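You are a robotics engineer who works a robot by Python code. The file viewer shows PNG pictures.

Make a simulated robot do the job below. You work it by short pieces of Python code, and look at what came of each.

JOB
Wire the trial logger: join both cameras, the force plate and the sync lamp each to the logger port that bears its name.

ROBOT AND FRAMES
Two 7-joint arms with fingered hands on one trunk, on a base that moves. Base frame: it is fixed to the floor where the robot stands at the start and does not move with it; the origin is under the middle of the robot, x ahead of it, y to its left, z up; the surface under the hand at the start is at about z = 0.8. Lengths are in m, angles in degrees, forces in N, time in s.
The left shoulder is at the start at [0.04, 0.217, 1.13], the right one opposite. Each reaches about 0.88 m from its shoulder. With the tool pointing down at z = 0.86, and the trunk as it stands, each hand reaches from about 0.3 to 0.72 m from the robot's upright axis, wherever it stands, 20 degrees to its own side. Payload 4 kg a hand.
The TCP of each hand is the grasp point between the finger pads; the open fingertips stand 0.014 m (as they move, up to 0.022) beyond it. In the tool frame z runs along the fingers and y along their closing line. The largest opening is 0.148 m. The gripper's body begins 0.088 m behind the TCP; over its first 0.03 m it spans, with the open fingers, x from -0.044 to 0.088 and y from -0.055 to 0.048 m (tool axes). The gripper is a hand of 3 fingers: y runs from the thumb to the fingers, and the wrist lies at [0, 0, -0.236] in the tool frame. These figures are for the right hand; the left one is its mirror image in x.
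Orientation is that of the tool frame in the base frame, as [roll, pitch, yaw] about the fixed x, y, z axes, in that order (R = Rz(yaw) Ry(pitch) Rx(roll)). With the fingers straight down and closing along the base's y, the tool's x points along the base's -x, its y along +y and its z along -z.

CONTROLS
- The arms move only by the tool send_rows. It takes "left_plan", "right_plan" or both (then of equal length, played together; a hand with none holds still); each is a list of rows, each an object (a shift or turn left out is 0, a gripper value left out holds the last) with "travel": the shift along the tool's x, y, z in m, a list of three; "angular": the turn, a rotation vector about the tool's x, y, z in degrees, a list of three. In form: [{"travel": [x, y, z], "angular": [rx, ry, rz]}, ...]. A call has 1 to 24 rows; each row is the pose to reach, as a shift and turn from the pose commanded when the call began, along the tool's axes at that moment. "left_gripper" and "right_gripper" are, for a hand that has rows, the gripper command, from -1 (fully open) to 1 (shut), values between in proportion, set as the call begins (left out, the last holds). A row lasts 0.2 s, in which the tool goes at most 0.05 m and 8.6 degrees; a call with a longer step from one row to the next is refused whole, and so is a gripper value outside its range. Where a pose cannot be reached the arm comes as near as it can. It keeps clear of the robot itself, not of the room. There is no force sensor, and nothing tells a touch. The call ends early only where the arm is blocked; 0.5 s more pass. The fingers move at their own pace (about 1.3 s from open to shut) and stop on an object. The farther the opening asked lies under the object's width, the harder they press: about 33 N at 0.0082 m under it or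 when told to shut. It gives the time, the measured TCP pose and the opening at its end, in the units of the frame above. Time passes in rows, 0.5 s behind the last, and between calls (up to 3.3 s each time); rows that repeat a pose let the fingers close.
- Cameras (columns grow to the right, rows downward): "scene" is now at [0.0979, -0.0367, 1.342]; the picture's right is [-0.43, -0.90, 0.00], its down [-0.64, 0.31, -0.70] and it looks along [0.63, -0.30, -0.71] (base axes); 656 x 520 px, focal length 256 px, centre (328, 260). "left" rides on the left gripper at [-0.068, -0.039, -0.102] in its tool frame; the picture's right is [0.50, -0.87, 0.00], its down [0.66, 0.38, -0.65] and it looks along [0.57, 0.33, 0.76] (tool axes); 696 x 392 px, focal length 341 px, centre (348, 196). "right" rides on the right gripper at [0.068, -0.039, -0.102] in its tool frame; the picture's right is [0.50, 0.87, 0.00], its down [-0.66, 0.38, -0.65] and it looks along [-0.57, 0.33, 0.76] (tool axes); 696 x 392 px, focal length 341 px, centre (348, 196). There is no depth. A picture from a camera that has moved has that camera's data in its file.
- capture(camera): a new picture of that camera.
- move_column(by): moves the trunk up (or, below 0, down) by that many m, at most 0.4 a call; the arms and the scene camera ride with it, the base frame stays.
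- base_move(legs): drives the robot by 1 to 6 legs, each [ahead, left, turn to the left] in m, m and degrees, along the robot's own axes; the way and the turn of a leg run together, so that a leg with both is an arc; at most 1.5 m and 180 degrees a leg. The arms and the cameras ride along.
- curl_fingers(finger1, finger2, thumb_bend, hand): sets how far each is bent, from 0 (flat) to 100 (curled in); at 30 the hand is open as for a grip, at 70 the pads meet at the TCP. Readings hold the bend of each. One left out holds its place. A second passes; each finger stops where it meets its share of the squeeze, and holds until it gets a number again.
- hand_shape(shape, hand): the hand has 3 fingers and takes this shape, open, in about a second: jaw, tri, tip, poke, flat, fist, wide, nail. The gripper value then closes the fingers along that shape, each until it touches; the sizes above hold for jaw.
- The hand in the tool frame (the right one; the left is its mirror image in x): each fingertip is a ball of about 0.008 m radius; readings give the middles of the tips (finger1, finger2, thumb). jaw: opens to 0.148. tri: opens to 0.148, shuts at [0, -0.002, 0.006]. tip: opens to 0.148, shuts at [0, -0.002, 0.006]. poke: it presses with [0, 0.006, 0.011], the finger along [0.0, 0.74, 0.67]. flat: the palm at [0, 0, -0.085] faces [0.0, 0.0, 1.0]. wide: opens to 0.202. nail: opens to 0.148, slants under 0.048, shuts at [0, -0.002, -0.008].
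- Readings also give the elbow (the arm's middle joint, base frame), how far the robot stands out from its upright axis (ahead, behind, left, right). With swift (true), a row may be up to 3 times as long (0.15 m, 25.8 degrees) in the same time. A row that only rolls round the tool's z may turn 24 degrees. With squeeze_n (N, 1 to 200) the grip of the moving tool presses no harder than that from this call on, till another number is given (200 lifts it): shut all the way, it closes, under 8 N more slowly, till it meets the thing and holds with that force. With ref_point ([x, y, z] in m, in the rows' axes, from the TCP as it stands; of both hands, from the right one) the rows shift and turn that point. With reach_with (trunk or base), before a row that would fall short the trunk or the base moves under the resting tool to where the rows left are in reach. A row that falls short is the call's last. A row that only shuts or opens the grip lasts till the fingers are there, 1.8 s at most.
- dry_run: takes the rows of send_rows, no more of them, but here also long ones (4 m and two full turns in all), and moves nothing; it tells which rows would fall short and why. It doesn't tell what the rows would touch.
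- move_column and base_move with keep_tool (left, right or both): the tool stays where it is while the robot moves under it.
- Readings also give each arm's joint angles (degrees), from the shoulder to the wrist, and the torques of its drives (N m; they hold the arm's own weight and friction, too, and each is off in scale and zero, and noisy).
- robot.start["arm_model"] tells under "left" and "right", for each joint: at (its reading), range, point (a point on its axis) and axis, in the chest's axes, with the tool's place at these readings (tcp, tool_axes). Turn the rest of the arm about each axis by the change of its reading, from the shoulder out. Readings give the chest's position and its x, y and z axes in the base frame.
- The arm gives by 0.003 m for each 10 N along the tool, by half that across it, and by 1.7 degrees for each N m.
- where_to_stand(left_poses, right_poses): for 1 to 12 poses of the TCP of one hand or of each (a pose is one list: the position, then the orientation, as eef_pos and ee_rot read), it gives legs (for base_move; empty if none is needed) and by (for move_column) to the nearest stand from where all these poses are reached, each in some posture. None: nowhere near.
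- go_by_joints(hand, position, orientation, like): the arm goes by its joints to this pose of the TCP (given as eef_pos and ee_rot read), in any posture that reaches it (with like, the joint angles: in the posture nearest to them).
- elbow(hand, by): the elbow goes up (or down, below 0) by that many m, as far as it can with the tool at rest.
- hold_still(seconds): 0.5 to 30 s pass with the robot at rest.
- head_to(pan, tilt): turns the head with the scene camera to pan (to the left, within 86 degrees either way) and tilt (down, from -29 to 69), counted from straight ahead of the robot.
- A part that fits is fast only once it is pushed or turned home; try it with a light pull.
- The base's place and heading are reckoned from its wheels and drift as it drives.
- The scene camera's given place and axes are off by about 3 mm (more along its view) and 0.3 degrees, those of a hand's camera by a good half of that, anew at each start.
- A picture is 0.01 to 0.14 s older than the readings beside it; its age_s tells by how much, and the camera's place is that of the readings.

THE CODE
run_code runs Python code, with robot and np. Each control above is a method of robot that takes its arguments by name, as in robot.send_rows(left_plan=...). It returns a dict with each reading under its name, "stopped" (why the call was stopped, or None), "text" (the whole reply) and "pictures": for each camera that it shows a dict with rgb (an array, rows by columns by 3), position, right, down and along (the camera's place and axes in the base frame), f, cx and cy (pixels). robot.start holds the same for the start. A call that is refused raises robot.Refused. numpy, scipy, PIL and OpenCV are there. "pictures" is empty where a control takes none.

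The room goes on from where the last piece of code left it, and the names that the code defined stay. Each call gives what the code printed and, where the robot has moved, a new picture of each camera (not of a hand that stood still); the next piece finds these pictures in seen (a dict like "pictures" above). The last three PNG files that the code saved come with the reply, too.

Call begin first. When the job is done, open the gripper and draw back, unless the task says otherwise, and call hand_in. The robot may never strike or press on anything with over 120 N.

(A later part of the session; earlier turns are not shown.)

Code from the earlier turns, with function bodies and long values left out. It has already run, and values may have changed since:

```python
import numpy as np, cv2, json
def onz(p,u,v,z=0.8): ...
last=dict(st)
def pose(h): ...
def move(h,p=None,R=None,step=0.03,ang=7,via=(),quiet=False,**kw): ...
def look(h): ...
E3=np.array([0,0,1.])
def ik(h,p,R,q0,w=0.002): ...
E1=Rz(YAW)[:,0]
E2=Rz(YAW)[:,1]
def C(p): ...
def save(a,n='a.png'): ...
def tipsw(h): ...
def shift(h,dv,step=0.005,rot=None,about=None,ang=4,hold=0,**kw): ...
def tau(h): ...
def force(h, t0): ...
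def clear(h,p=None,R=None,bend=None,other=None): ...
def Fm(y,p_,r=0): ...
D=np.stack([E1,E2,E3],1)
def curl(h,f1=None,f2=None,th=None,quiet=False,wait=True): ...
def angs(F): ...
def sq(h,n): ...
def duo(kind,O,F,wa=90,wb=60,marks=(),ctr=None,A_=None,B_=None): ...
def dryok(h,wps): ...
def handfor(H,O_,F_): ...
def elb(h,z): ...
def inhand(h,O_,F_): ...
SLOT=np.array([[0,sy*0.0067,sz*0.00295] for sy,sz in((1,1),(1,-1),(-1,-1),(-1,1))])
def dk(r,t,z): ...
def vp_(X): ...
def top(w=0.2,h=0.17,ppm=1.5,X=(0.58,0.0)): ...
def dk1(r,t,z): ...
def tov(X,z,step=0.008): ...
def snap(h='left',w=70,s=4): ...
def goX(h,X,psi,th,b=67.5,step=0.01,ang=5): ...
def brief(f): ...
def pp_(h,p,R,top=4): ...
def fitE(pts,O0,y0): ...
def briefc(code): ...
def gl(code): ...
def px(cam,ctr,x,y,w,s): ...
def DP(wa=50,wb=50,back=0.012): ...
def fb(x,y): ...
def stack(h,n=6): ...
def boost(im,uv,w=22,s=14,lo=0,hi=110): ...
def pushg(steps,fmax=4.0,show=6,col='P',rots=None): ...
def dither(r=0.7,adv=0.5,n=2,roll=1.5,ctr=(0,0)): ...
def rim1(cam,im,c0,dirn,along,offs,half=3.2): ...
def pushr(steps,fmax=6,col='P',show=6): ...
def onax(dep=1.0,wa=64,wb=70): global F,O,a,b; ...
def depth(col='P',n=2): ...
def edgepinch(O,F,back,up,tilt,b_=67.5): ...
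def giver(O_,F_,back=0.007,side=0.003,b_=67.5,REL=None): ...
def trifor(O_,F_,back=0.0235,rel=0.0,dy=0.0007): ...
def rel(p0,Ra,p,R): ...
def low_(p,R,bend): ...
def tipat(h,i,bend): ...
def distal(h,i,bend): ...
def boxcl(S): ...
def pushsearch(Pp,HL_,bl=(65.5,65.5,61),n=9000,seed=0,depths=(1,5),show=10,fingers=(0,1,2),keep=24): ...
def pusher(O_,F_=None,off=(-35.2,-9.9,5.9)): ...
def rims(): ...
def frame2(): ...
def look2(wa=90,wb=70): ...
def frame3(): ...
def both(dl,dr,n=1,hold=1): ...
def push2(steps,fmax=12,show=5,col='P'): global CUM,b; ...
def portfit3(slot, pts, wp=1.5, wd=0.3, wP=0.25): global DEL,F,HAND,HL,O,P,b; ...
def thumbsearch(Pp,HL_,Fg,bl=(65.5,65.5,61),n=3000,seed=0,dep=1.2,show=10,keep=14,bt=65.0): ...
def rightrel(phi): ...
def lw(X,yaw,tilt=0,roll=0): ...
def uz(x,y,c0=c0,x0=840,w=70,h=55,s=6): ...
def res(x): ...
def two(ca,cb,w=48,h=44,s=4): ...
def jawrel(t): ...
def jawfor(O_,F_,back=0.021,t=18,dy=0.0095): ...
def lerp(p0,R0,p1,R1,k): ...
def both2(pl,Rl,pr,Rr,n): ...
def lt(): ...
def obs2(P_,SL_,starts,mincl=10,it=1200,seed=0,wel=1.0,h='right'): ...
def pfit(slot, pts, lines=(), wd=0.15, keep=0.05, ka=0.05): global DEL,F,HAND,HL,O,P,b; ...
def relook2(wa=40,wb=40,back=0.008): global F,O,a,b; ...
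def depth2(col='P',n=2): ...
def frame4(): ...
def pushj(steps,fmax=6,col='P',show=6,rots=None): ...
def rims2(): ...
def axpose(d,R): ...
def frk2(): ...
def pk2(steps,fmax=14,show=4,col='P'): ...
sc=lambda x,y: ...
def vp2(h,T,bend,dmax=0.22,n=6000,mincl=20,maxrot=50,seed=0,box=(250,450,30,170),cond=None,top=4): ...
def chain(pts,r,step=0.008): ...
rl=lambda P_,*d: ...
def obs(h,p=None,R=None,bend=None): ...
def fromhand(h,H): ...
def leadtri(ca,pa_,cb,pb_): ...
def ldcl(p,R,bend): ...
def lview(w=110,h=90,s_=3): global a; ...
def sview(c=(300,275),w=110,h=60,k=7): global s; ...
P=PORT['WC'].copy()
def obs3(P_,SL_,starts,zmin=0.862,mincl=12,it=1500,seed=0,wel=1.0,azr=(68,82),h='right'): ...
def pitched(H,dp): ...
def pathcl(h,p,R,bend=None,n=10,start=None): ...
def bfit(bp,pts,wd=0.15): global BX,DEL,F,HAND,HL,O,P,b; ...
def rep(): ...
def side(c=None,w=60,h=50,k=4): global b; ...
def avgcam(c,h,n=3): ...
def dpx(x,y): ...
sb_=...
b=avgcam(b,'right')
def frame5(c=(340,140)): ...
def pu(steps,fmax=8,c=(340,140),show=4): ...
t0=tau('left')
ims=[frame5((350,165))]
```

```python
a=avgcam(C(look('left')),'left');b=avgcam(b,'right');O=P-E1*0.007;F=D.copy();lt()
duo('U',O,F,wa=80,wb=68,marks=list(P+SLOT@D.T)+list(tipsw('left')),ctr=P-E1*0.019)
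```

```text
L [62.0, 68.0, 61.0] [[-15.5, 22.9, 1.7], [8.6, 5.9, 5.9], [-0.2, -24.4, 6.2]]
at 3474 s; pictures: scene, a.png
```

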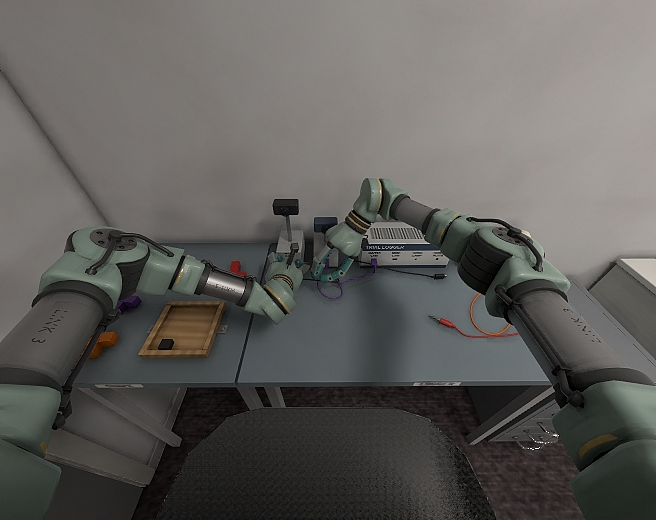

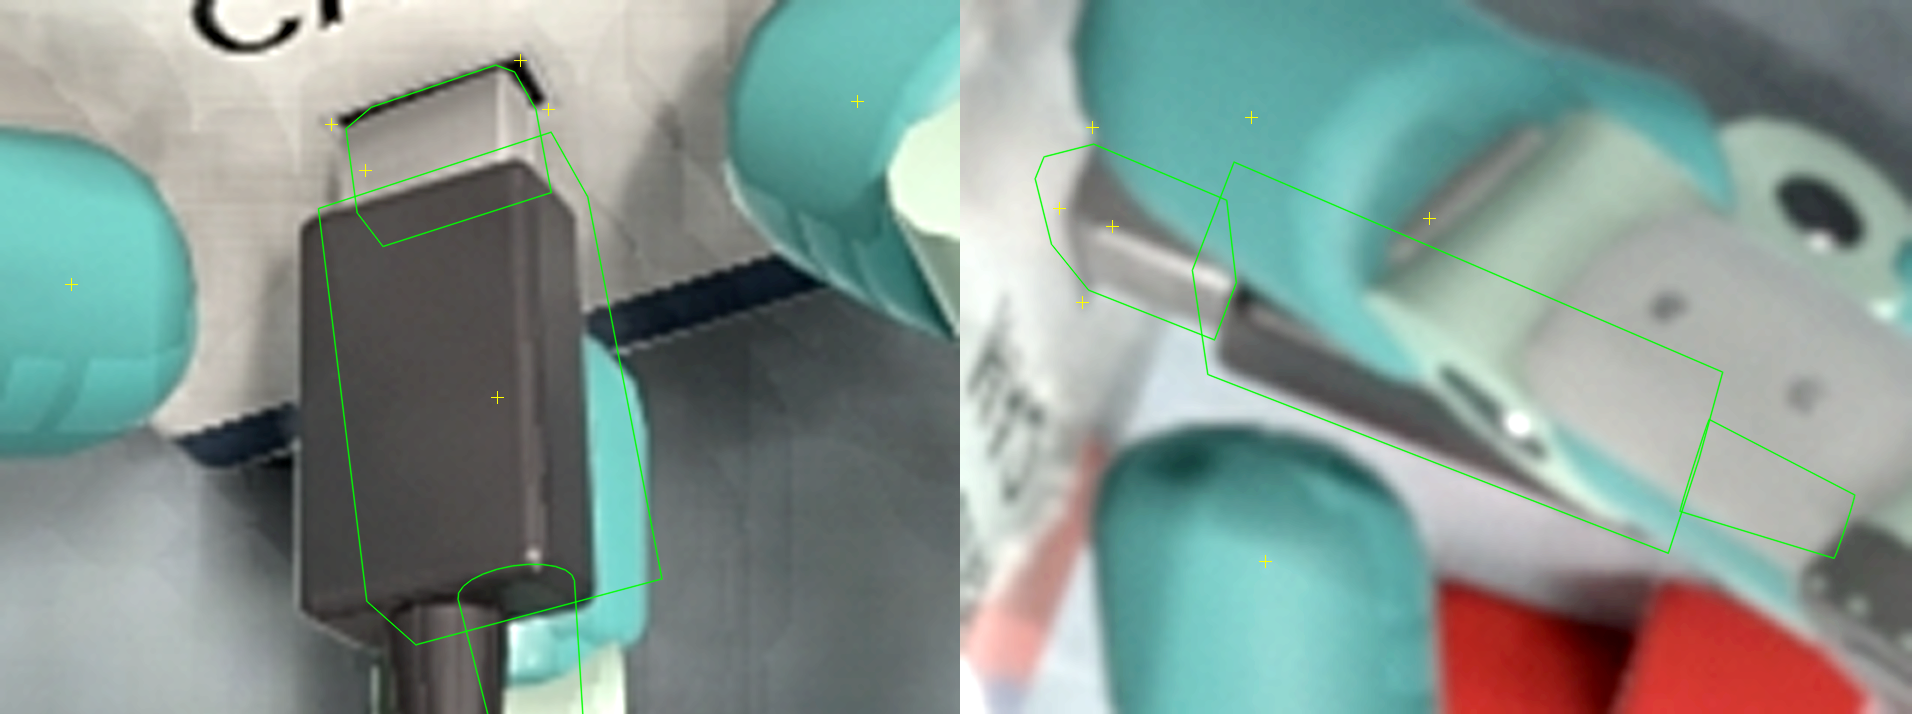

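```python
F=Fm(-7,0,-5);O=P-E1*0.008+E2*0.001
pfit([(332,120,(1,1)),(517,59,(-1,1)),(547,104,(-1,-1))]+sb_,
     [(301,222,(0,7.7,3.7)),(526,155,(0,-7.7,3.7)),(298,605,(-28,7.7,3.7)),(545,555,(-28,-7.7,3.7)),(597,600,(-28,-7.7,-3.7)),(575,212,(0,-7.7,-3.7),0.7),(372,648,(-28,7.7,-3.7),0.5),
      (1230,292,(0,-7.7,3.7)),(1213,362,(0,7.7,3.7),0.7)],
     lines=[(1260,308,(0,-7.7,3.7),(1,0,0)),(1310,330,(0,-7.7,3.7),(1,0,0)),(1260,378,(0,7.7,3.7),(1,0,0)),(1560,497,(0,7.7,3.7),(1,0,0))],wd=0.4)
print(np.round((tipsw('left')-P)@D*1e3,1));rep()
duo('U',O,F,wa=80,wb=68,marks=list(P+SLOT@D.T)+list(tipsw('left')),ctr=P-E1*0.019)
```

```text
res [-0.3 -0.4  0.  -0.8 -0.4 -0.1  0.   0.6  0.6 -0.4 -0.  -0.1  0.7 -0.9  1.4 -0.6 -0.8 -0.   2.1  0.9 -0.4  0.8 -0.9  0.2 -1.  -0.1 -0.3 -0.  -1.  -0.1  0.1
 -0.5 -0.1 -0.1 -0.4  1.6] 
d [ 1.3  0.3 -0.8] dP [ 1.2  0.3 -0.8] dO [ 1.5  0.6 -1.5] ypr [-6.  -0.3 -5.9] tip rel port [ 1.8  0.3 -0.8]
left tips [[-7.2, 18.9, 14.1], [-9.4, 0.4, -9.1], [-0.7, -28.5, 0.1]]
[[-12.6  22.2  11.4]
 [-17.1   1.7  -9.7]
 [-11.3 -26.8   2.4]]
z in D [ 0.91  0.14 -0.38] y [-0.17  0.98 -0.04] {'desk': 6, 'WC': -3, 'other': 11}
at 3474 s; pictures: a.png
```

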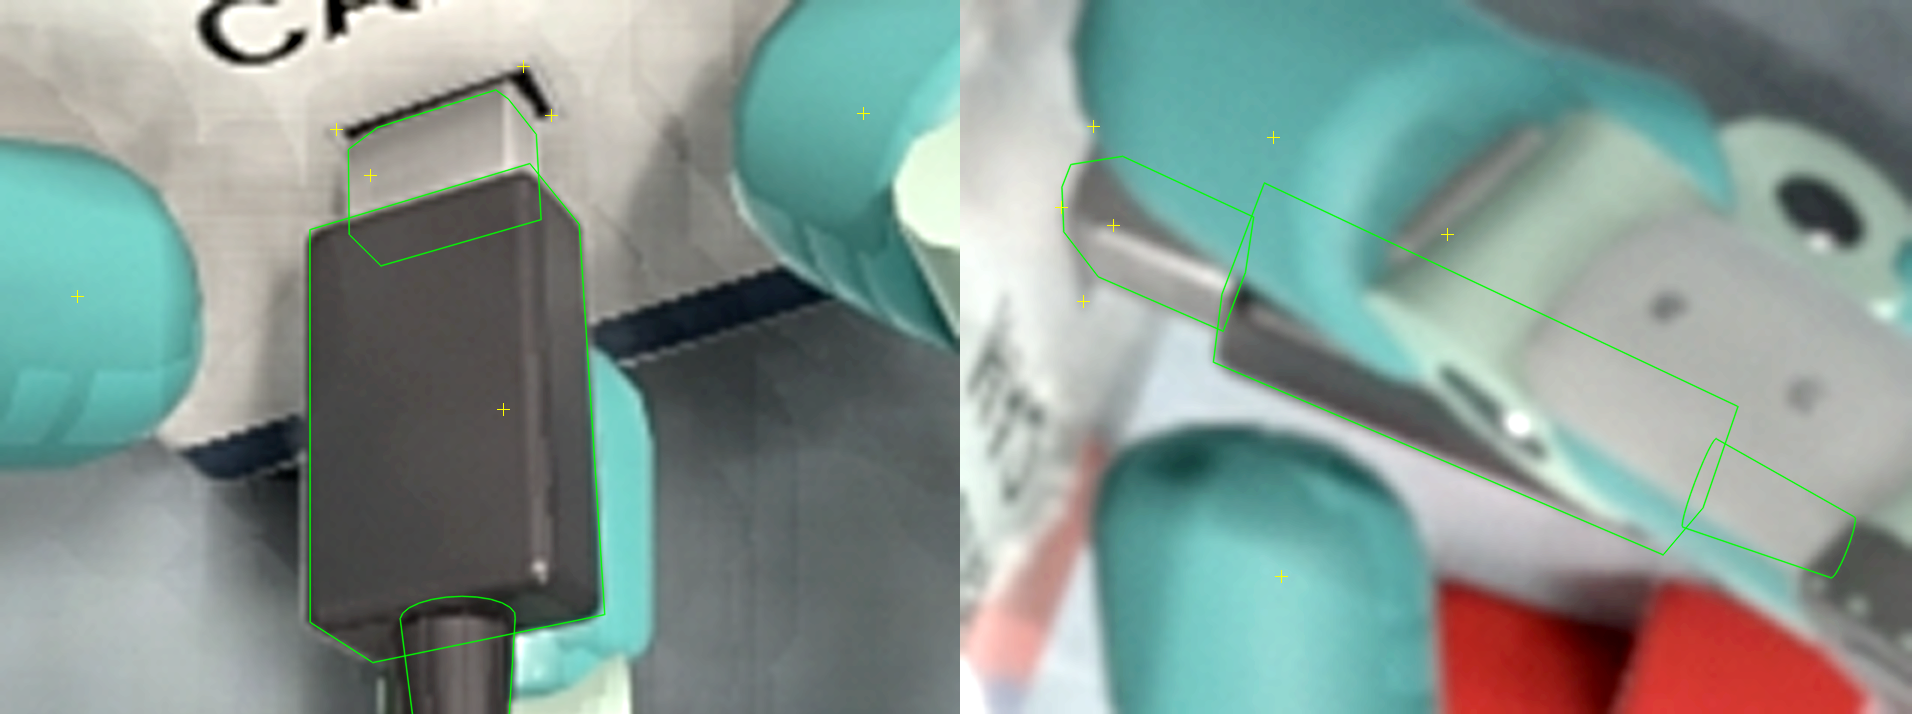

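```python
def tP(): print('   tips/port',np.round((tipsw('left')-P)@D*1e3,1).tolist(),last['left_bend'])
ims=[]
curl('left',64.5,None,63.5);tP();ims.append(frame5((345,165)))
curl('left',66.5,None,65);tP();ims.append(frame5((345,165)))
save(np.hstack(ims),'a.png')
```

```text
bend [64.0, 69.0, 62.0] tips [[-11.0, 17.4, 7.2], [8.9, 4.5, 6.1], [0.2, -21.4, 5.4]]
   tips/port [[-9.6, 16.2, 5.5], [-17.6, 0.3, -10.3], [-13.0, -23.9, 1.5]] [64.0, 69.0, 62.0]
bend [67.0, 68.0, 64.0] tips [[-13.3, 6.9, 6.6], [8.4, 6.2, 6.5], [-1.0, -17.2, 5.3]]
   tips/port [[-8.4, 6.0, 8.8], [-17.0, 1.9, -10.7], [-12.8, -19.8, 1.6]] [67.0, 68.0, 64.0]
at 3479 s; pictures: scene, left, a.png
```

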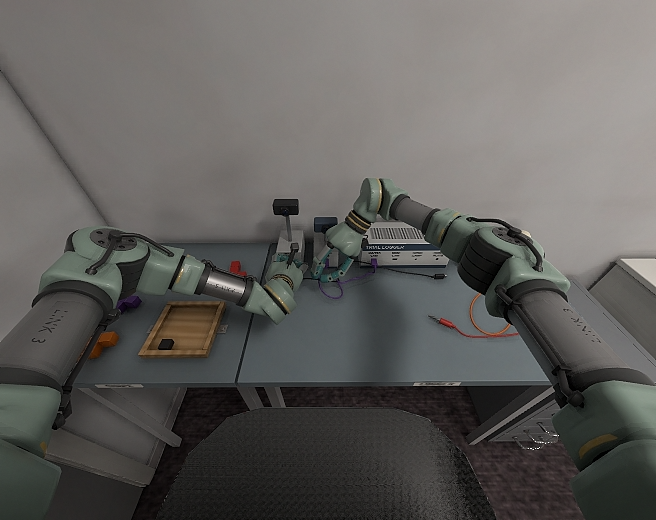

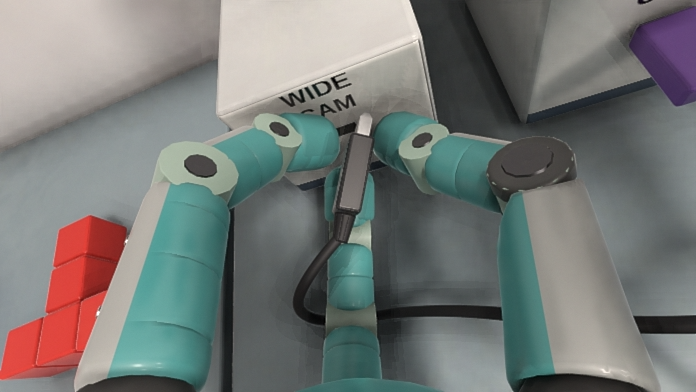

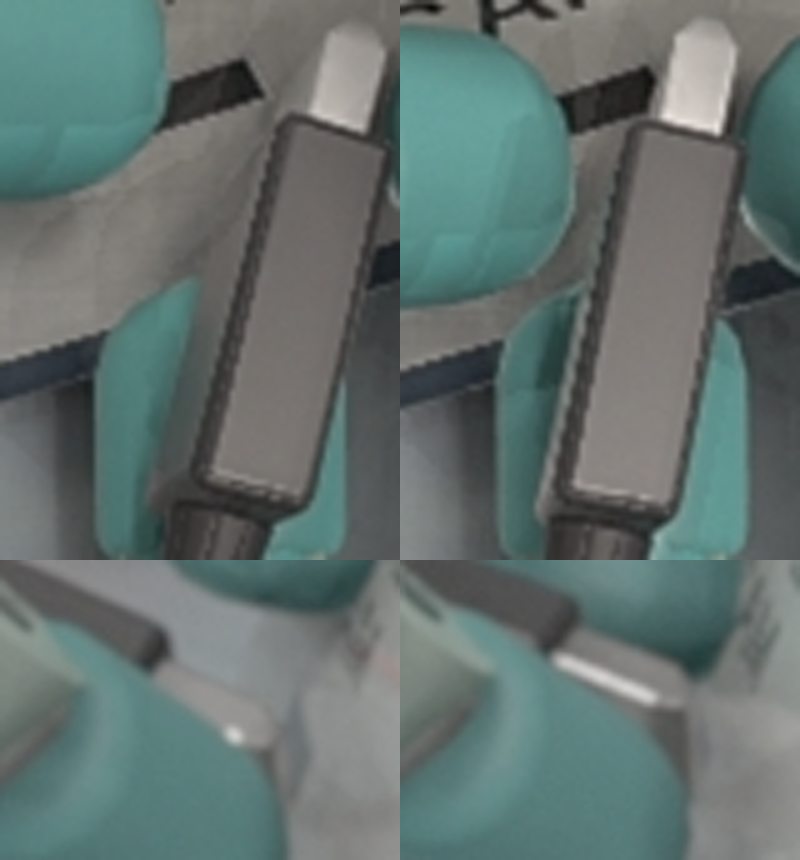

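```python
a=avgcam(C(look('left')),'left');b=avgcam(b,'right');F=Fm(-15,0,-80);O=rl(P,-9.5,-4,5);lt();tP()
duo('U',O,F,wa=96,wb=80,marks=list(P+SLOT@D.T)+list(tipsw('left')),ctr=rl(P,-19,0,4))
```

```text
L [67.0, 68.0, 64.0] [[-13.3, 6.9, 6.6], [8.4, 6.2, 6.5], [-1.0, -17.2, 5.3]]
   tips/port [[-8.4, 6.0, 8.8], [-17.0, 1.9, -10.7], [-12.8, -19.8, 1.6]] [67.0, 68.0, 64.0]
at 3483 s; pictures: scene, a.png
```

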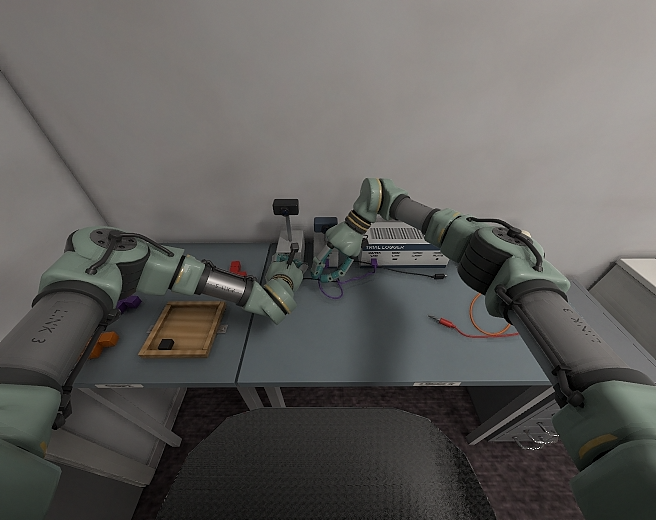

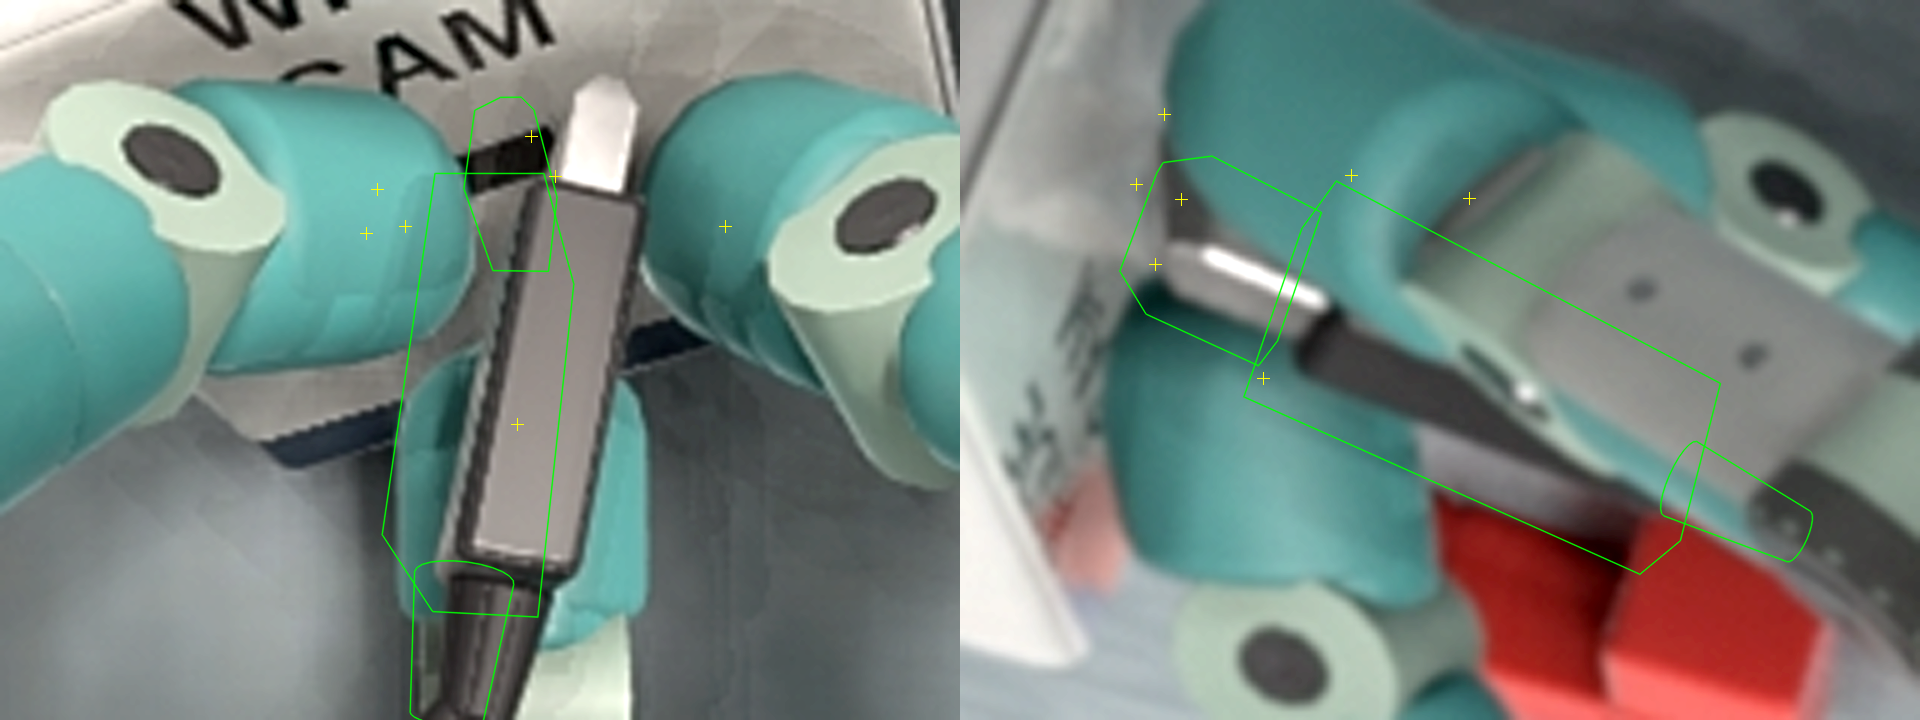

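```python
sq('left',12)
ims=[]
curl('left',68.5,None,66);tP();ims.append(frame5((350,165)))
curl('left',69.7,None,68.5);tP();ims.append(frame5((350,165)))
save(np.hstack(ims),'a.png')
```

```text
bend [68.0, 68.0, 66.0] tips [[-9.8, 7.0, 6.0], [9.0, 5.7, 6.7], [-0.2, -15.2, 5.1]]
   tips/port [[-10.3, 5.6, 5.9], [-17.1, 1.4, -11.2], [-13.4, -17.8, 0.7]] [68.0, 68.0, 66.0]
bend [69.0, 70.0, 67.0] tips [[-8.4, 6.1, 5.8], [8.8, 5.2, 5.5], [0.2, -14.3, 6.0]]
   tips/port [[-11.0, 4.4, 4.8], [-18.0, 0.8, -10.5], [-12.8, -17.1, -0.2]] [69.0, 70.0, 67.0]
at 3492 s; pictures: scene, left, a.png
```

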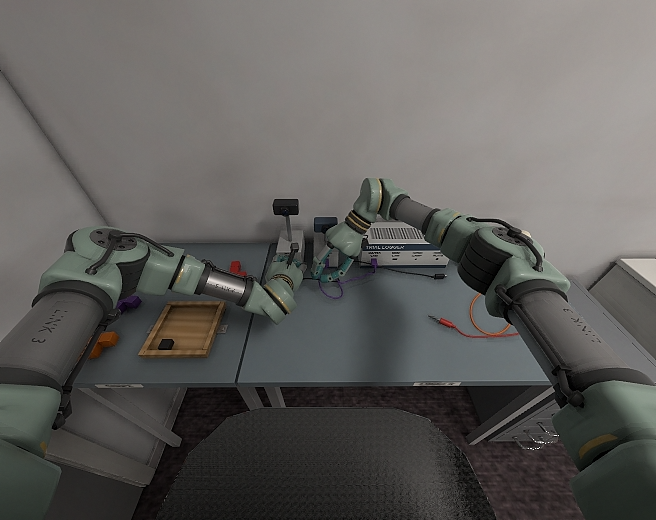

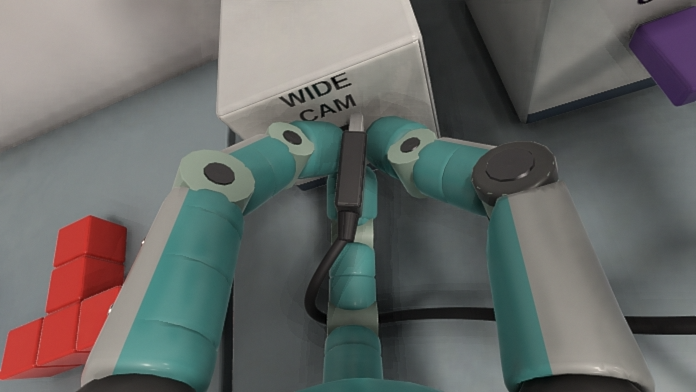

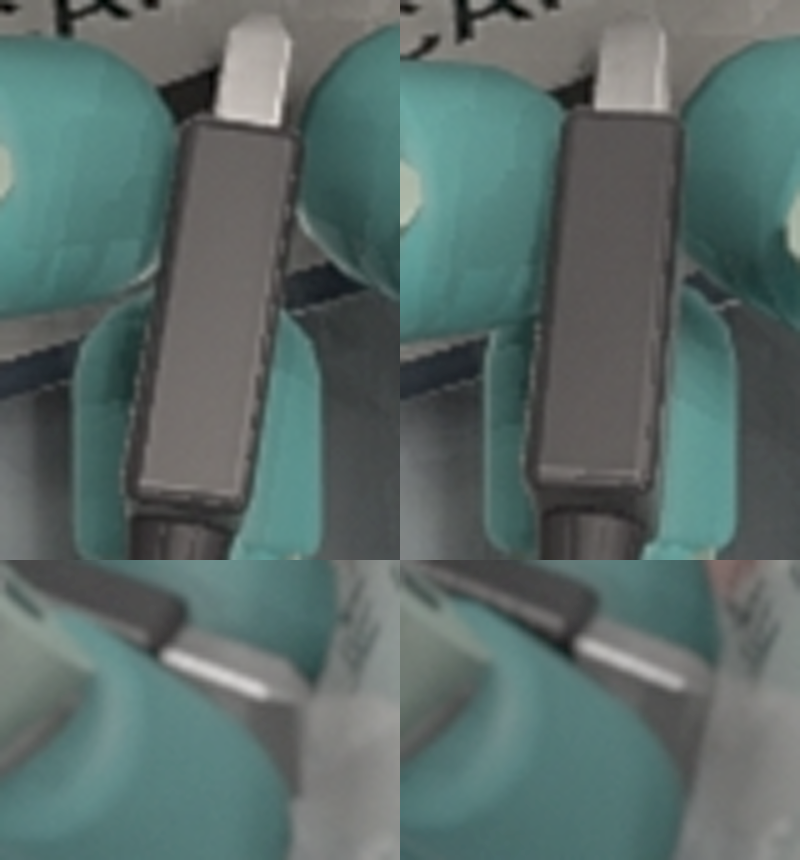

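```python
T_=tipsw('left');zz=T_[0]-T_[2];zz/=np.linalg.norm(zz);xx=E1-zz*(E1@zz);xx/=np.linalg.norm(xx)
F=np.stack([xx,np.cross(zz,xx),zz],1);O=(T_[0]+T_[2])/2+xx*0.002+E3*0.001;print(angs(F));HL=inhand('left',O,F)
shift('right',E3*0.05-E2*0.03-E1*0.02,step=0.015);shift('right',E3*0.03-E2*0.07-E1*0.03,step=0.02);print(clear('right'),pose('right')[0])
shift('left',-E1*0.012,step=0.003);shift('left',-E1*0.02+E3*0.03,step=0.005);lt()
O0_,F0_=fromhand('left',HL)
Xd=np.array([0.485,0.055,0.85]);WP=[];q_=np.array(last['left_joint angles'])
for i_,y_ in enumerate([(-28,-6,-88),(-45,-14,-90),(-65,-24,-90),(-85,-32,-90)]):
    X_=O0_+(Xd-O0_)*((i_+1)/4);X_[2]=0.875
    p_,R_=handfor(HL,X_,Fm(*y_));WP.append((p_,R_));q_,e_,m_=ik('left',p_,R_,q_)
    print(y_,np.round(X_,3),clear('left',p_,R_),np.round(q_),round(e_,3),np.round(R_[:,2]@D,2))
print(dryok('left',WP),last['left_joint angles'],last['left_elbow'])
```

```text
[ -4.4754  -1.0411 -76.9311]
{'desk': 147, 'L1': 108, 'other': 132} [ 0.5476 -0.0464  0.9679]
   L [68.0, 70.0, 67.0] [[-9.4, 6.2, 5.8], [6.8, 4.3, 5.8], [0.6, -12.6, 5.2]]
(-28, -6, -88) [0.63  0.114 0.875] {'desk': 42, 'WC': 77, 'other': 134} [  85.   40. -115.  116.   17.  -56. -139.] 0.0 [ 0.77 -0.41 -0.49]
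(-45, -14, -90) [0.582 0.095 0.875] {'desk': 46, 'WC': 116, 'other': 122} [ 101.   37. -132.  118.   14.  -33. -142.] 0.0 [ 0.56 -0.57 -0.6 ]
(-65, -24, -90) [0.533 0.075 0.875] {'desk': 52, 'WC': 154, 'other': 95} [ 114.   26. -147.  115.   -9.   -8. -132.] 0.0 [ 0.28 -0.62 -0.73]
(-85, -32, -90) [0.485 0.055 0.875] {'desk': 58, 'MC': 191, 'other': 76} [  87.   37.  -99.  112. -103.   54.  -95.] 0.001 [ 0.04 -0.57 -0.82]
left hand would fall short: row 4 (row 4: joint 3, 7 at its end (1 is at the shoulder); short by 0.03 m and 14.0 degrees; another posture of the arm reaches the last pose; with reach_with the robot looks for a place from which the rows are in reach)
left fingertips at the last pose, as now bent (base frame): [[0.496, 0.056, 0.875], [0.488, 0.068, 0.868], [0.475, 0.057, 0.875]]
False [87.5, 24.9, -122.2, 109.8, 34.2, -94.3, -114.7] [0.4433, 0.3946, 1.1141]
at 3502 s; pictures: scene, right, left
```

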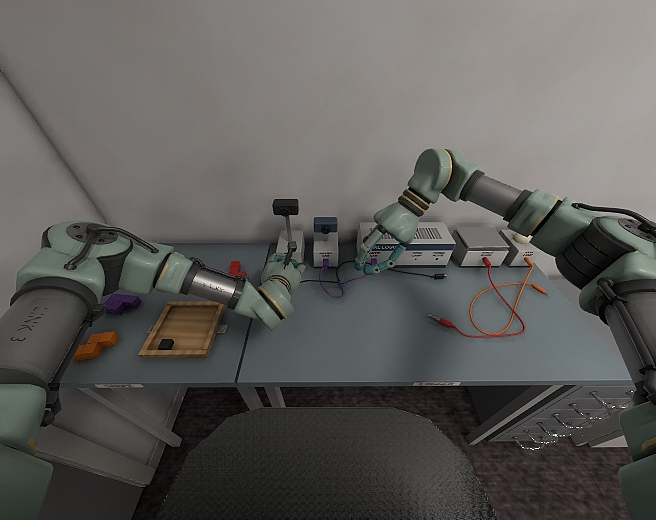

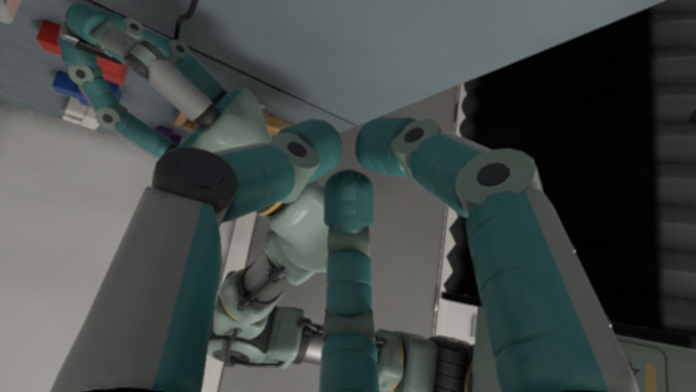

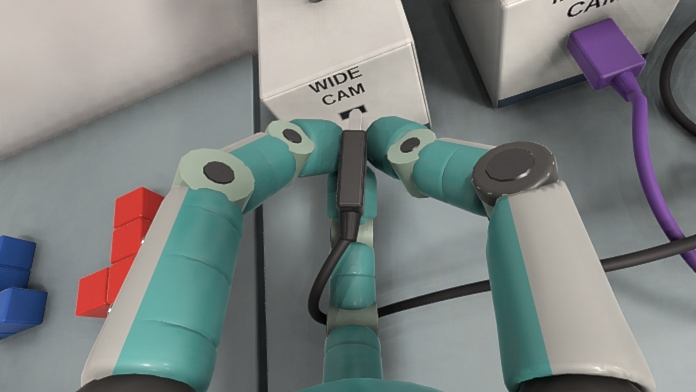

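```python
elb('left',1.04);lt()
O0_,F0_=fromhand('left',HL)
def mk(seq,Xd):
    WP=[]
    for f_,y_ in seq:
        X_=O0_+(Xd-O0_)*f_;X_[2]=0.88
        p_,R_=handfor(HL,X_,Fm(*y_));WP.append((p_,R_))
    return WP
for Xd in (np.array([0.485,0.055,0.85]),np.array([0.50,0.07,0.85])):
    WP=mk([(0.2,(-25,0,-82)),(0.4,(-45,0,-86)),(0.6,(-62,0,-90)),(0.8,(-78,-3,-90)),(1,(-85,-15,-90)),(1,(-85,-32,-90))],Xd)
    print(dryok('left',WP),[clear('left',*w) for w in WP[-3:]])
```

```text
elbow [0.4194, 0.4228, 1.0422] [74.5, 29.9, -102.6, 110.2, 30.8, -96.1, -131.1]
   L [68.0, 70.0, 67.0] [[-9.4, 6.2, 5.8], [6.8, 4.3, 5.8], [0.6, -12.6, 5.2]]
True [{'desk': 43, 'WC': 159, 'other': 120}, {'desk': 52, 'MC': 192, 'other': 104}, {'desk': 63, 'MC': 193, 'other': 77}]
True [{'desk': 43, 'WC': 149, 'other': 131}, {'desk': 52, 'WC': 179, 'other': 114}, {'desk': 63, 'MC': 180, 'other': 83}]
at 3507 s; pictures: scene
```

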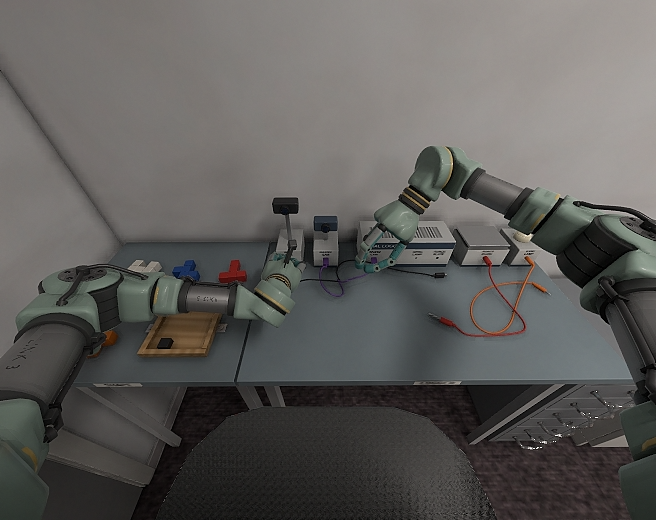

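```python
Xd=np.array([0.49,0.06,0.85]);WP=mk([(0.2,(-25,0,-82)),(0.4,(-45,0,-86)),(0.6,(-62,0,-90)),(0.8,(-78,-3,-90)),(1,(-85,-15,-90)),(1,(-85,-32,-90))],Xd)
ims=[]
for p_,R_ in WP:
    move('left',p_,R_,step=0.01,ang=3);ims.append(lview(50,90,3))
    if last.get('stopped'): break
lt();save(np.hstack(ims),'a.png');save(sview((320,290),100,60,8),'s.png')
```

```text
left at [0.6339 0.1258 0.8763] err mm [ 0.3 -0.5 -0.4] deg [ 0.  -0.   0.1] q [78.8, 40.3, -109.3, 117.5, 12.6, -66.1, -139.5]
left at [0.5984 0.114  0.8755] err mm [-0.1  0.8 -1.1] deg [ 0.1 -0.1 -0.1] q [81.7, 47.2, -112.8, 115.7, -4.9, -31.9, -147.3]
left at [0.5642 0.0992 0.8774] err mm [ 0.8 -0.   1. ] deg [0.1 0.  0.4] q [81.5, 49.3, -111.0, 110.9, -16.5, -4.3, -152.9]
left at [0.528  0.0851 0.8772] err mm [-0.5  0.4  0.3] deg [-0.1  0.1 -0.2] q [83.3, 47.1, -110.7, 106.0, -31.1, 17.3, -153.7]
left at [0.4915 0.0685 0.8781] err mm [-0.5 -1.6 -0.9] deg [0.3 0.  0.3] q [101.6, 37.7, -129.8, 111.6, -34.1, 13.5, -140.8]
left at [0.4939 0.0697 0.8827] err mm [ 1.9 -0.3  0.7] deg [ 0.1 -0.  -0.2] q [117.9, 21.4, -145.2, 112.0, -32.3, 13.2, -127.9]
   L [68.0, 68.0, 68.0] [[-8.6, 6.4, 6.9], [8.2, 7.0, 5.4], [0.1, -11.3, 6.1]]
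at 3524 s; pictures: scene, left, a.png, s.png
```

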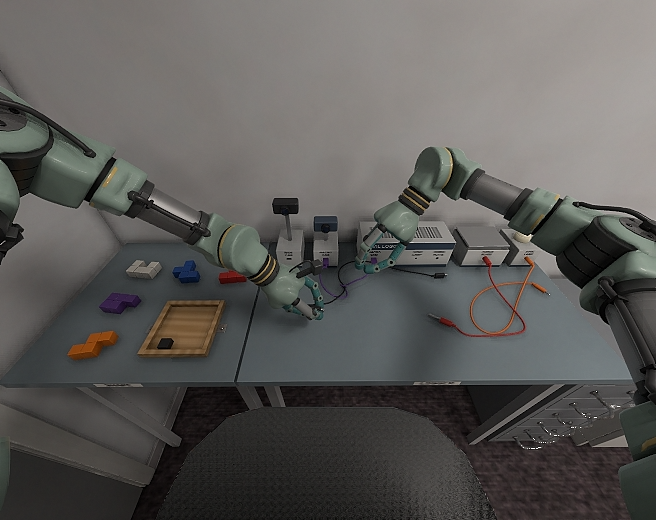

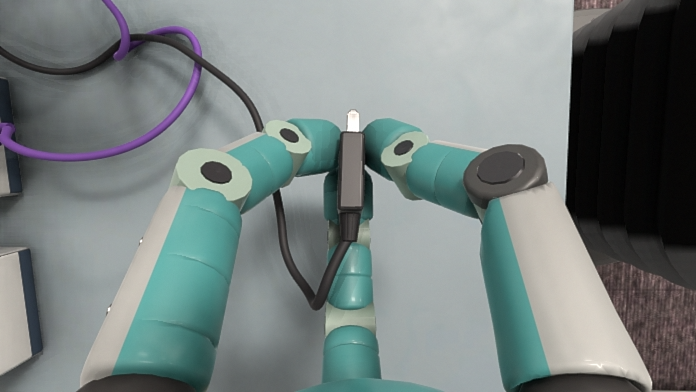

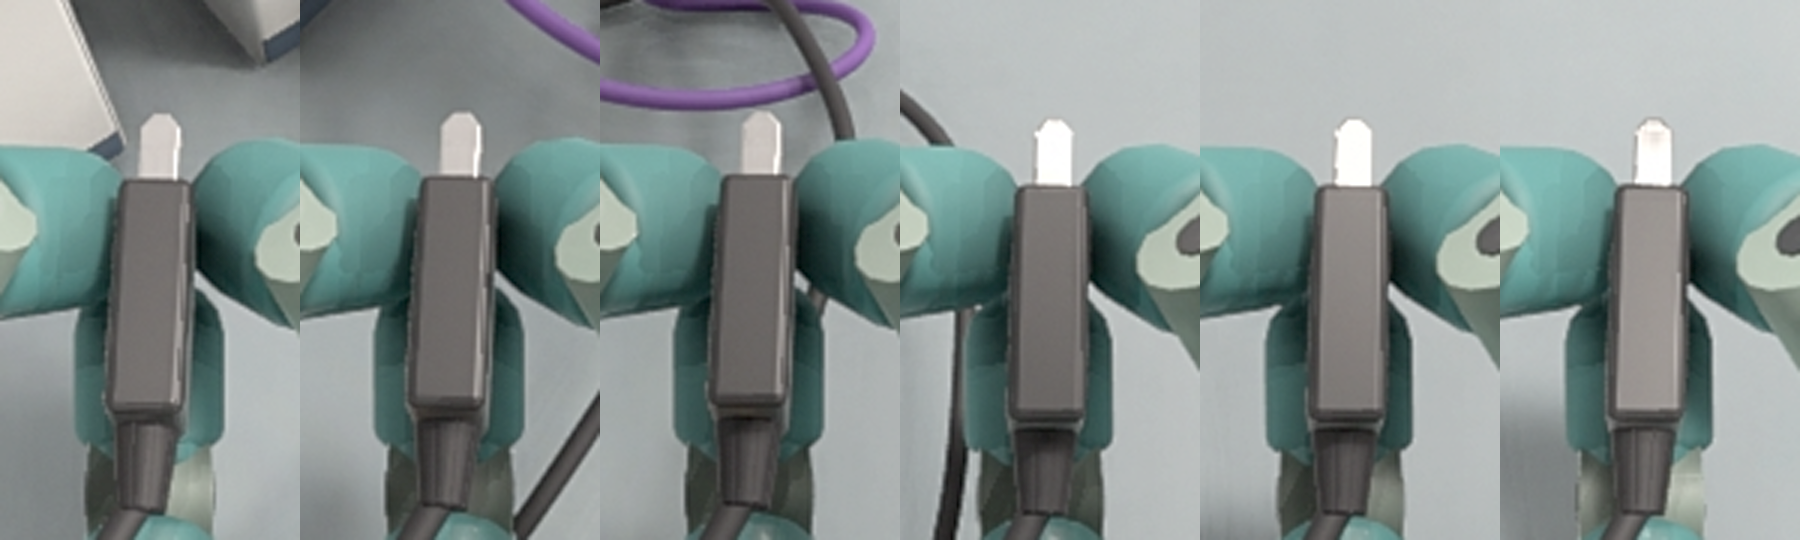

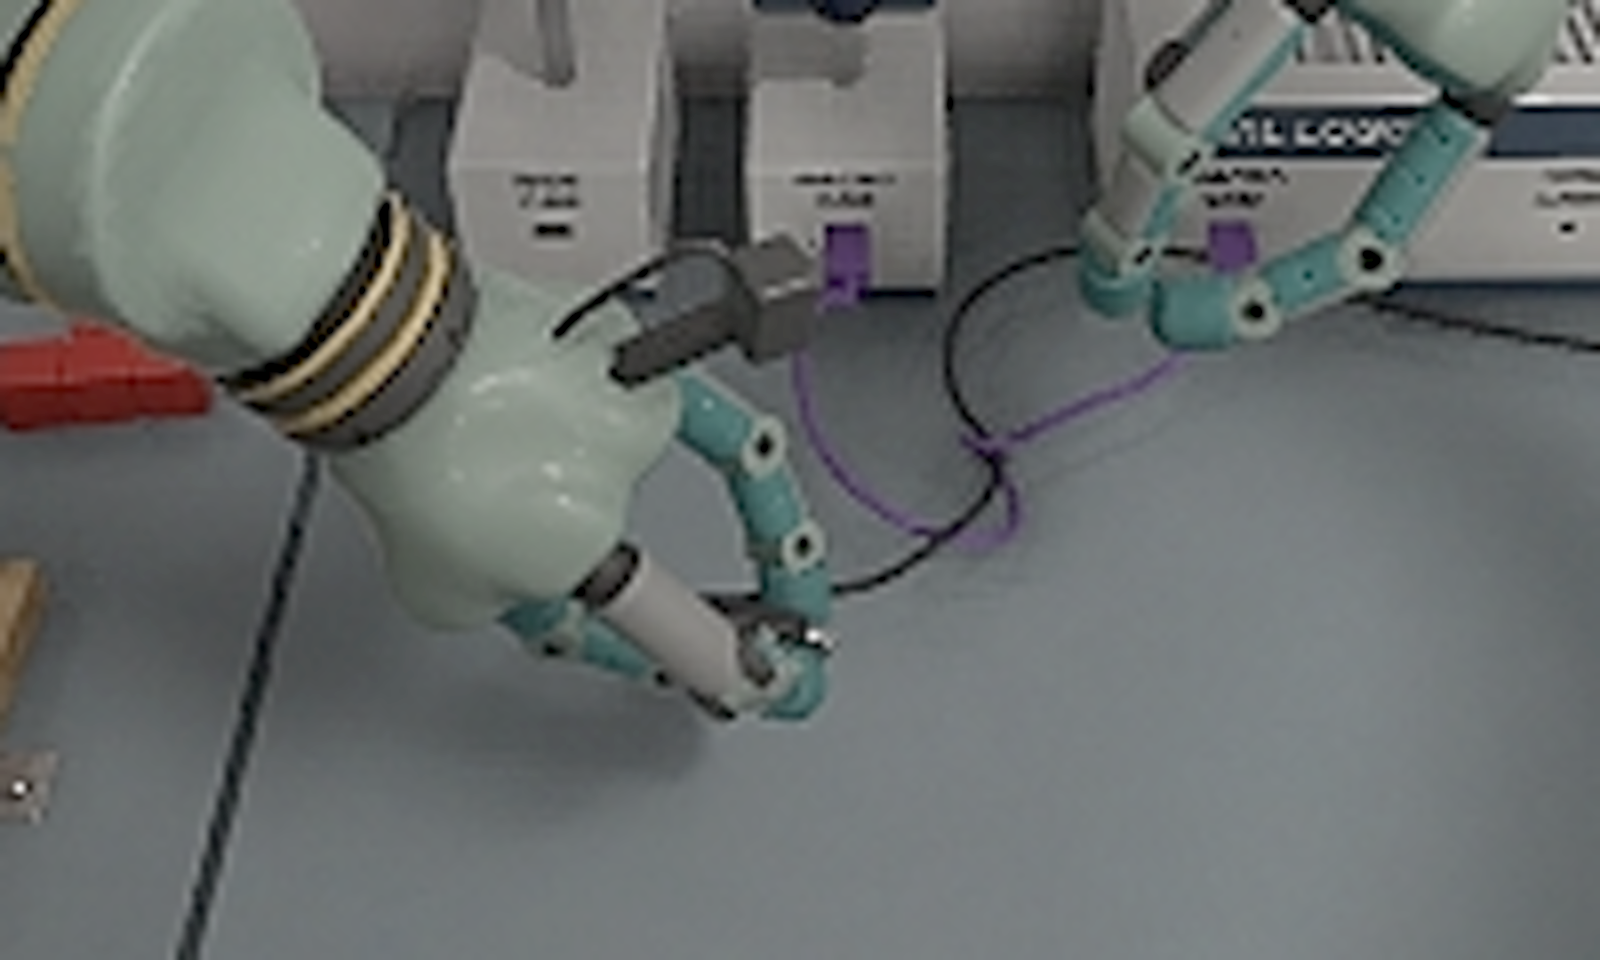

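```python
print(last['left_elbow']);elb('left',1.12)
cl=clear('left')['desk'];print(cl)
shift('left',-E3*(cl-12)*1e-3,step=0.008);t0=tau('left')
shift('left',-E3*0.012,step=0.003);print(clear('left'),np.round(force('left',t0),1),last['left_joint angles'],last['left_elbow'])
ims=[lview(60,100,3)]
curl('left',66.5,None,65.5);ims.append(lview(60,100,3))
save(np.hstack(ims),'a.png')
```

```text
[0.4171, 0.3803, 1.2834]
  elbow [0.4091, 0.4696, 1.109] [85.0, 38.6, -95.4, 111.9, -103.4, 57.6, -97.4]
60
{'desk': 0, 'MC': 177, 'other': 78} [ 1.  -1.1 -2. ] [78.7, 37.7, -97.6, 108.5, -106.8, 52.8, -98.6] [0.4081, 0.4643, 1.0784]
bend [66.0, 68.0, 65.0] tips [[-12.4, 8.1, 6.5], [9.3, 6.0, 6.2], [-0.3, -16.6, 5.2]]
at 3533 s; pictures: scene, left, a.png
```

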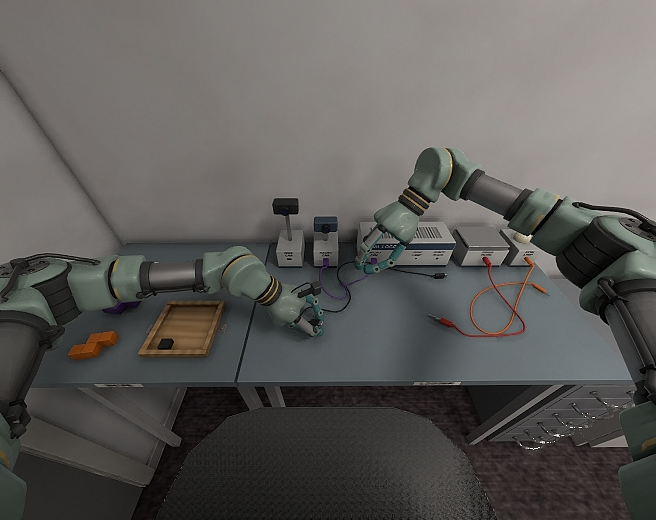

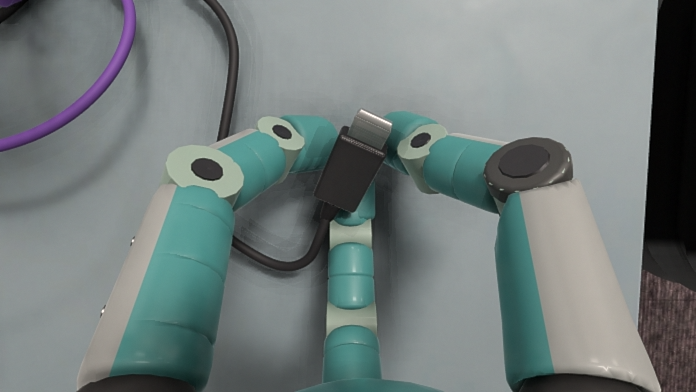

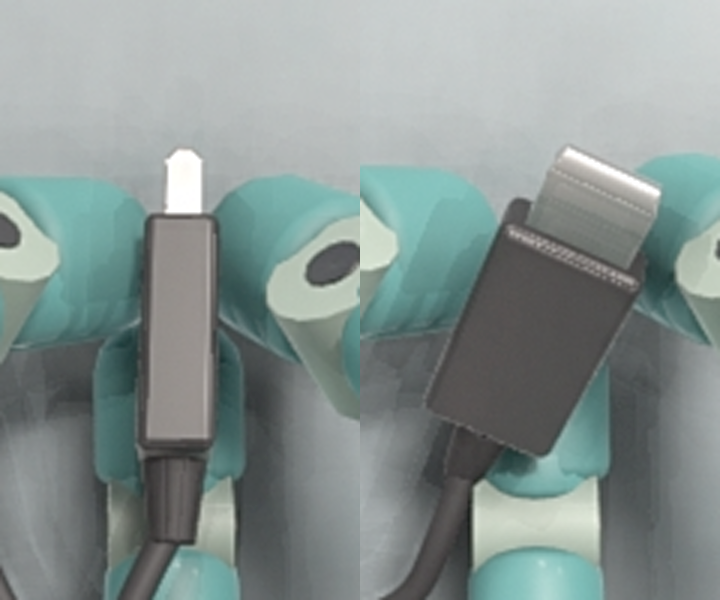

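```python
curl('left',35,None,50);ims=[lview(130,100,2)];print(clear('left'))
shift('left',-E1*0.015+E3*0.001,step=0.003);ims.append(lview(130,100,2))
shift('left',-E1*0.015+E3*0.003,step=0.003);ims.append(lview(130,100,2))
save(np.hstack(ims),'a.png')
```

```text
bend [36.0, 68.0, 50.0] tips [[-61.9, 34.8, 7.2], [9.3, 6.0, 6.2], [0.0, -44.6, 6.2]]
{'desk': 0, 'MC': 151, 'other': 78}
at 3540 s; pictures: scene, left, a.png
```

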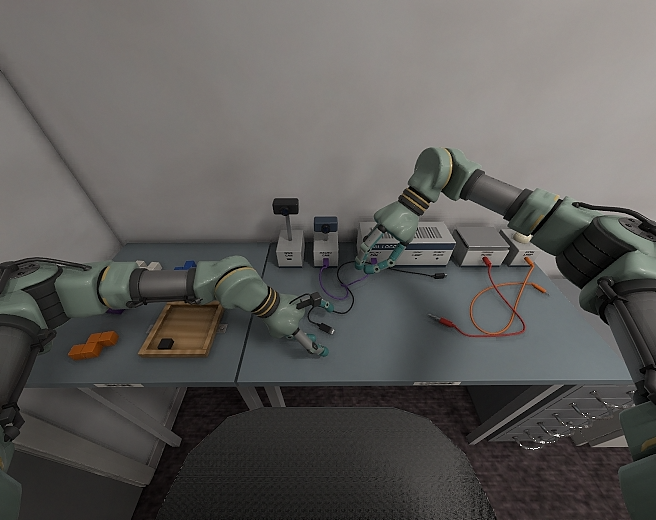

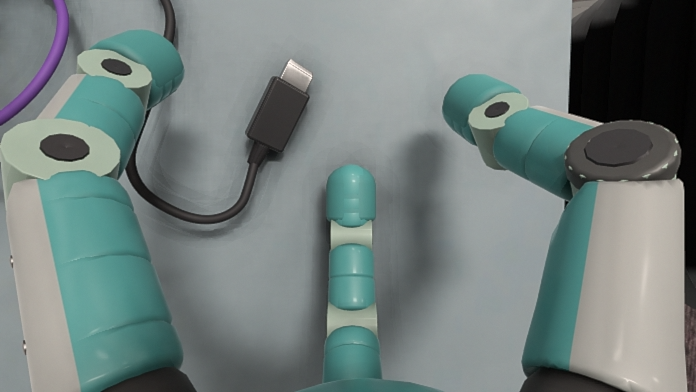

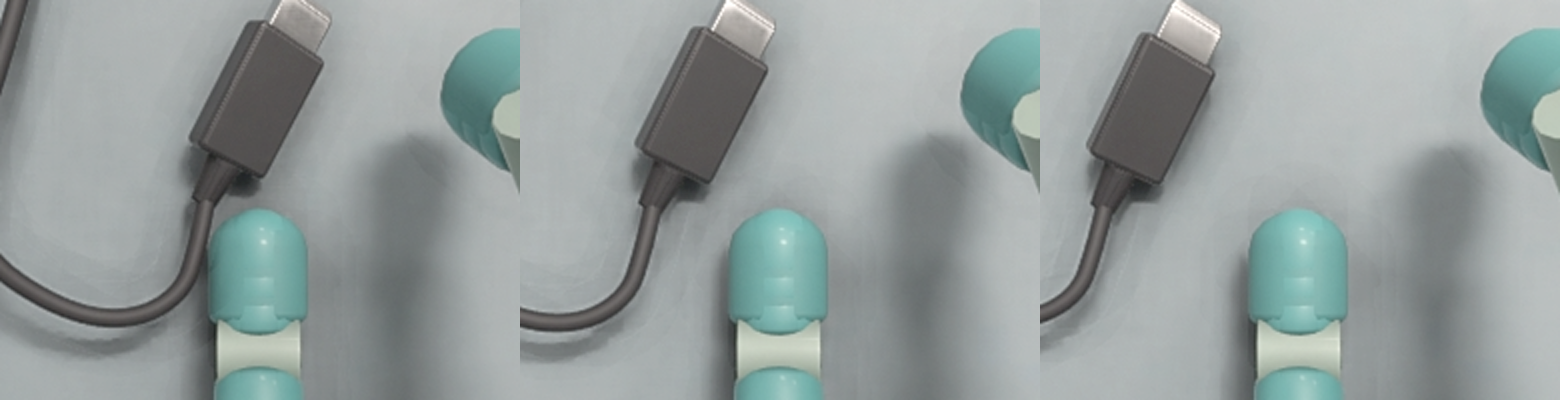

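```python
a1=avgcam(C(look('left')),'left')
shift('left',E3*0.02,step=0.006);curl('left',40,45,45);shift('left',E1*0.055+E3*0.012+E2*0.01,step=0.01)
a2=avgcam(C(look('left')),'left');print(clear('left'))
O=onz(a1,292,92,0.807);F=Fm(-110,0,-30);print(O)
a,b=a1,a2;duo('U',O,F,wa=60,wb=60,ctr=O-F[:,0]*0.012)
```

```text
bend [40.0, 46.0, 45.0] tips [[-56.7, 32.5, 5.6], [46.0, 25.9, 5.7], [0.0, -54.0, 5.9]]
{'desk': 8, 'MC': 135, 'other': 74}
[0.4848 0.0376 0.807 ]
at 3547 s; pictures: scene, left, a.png
```

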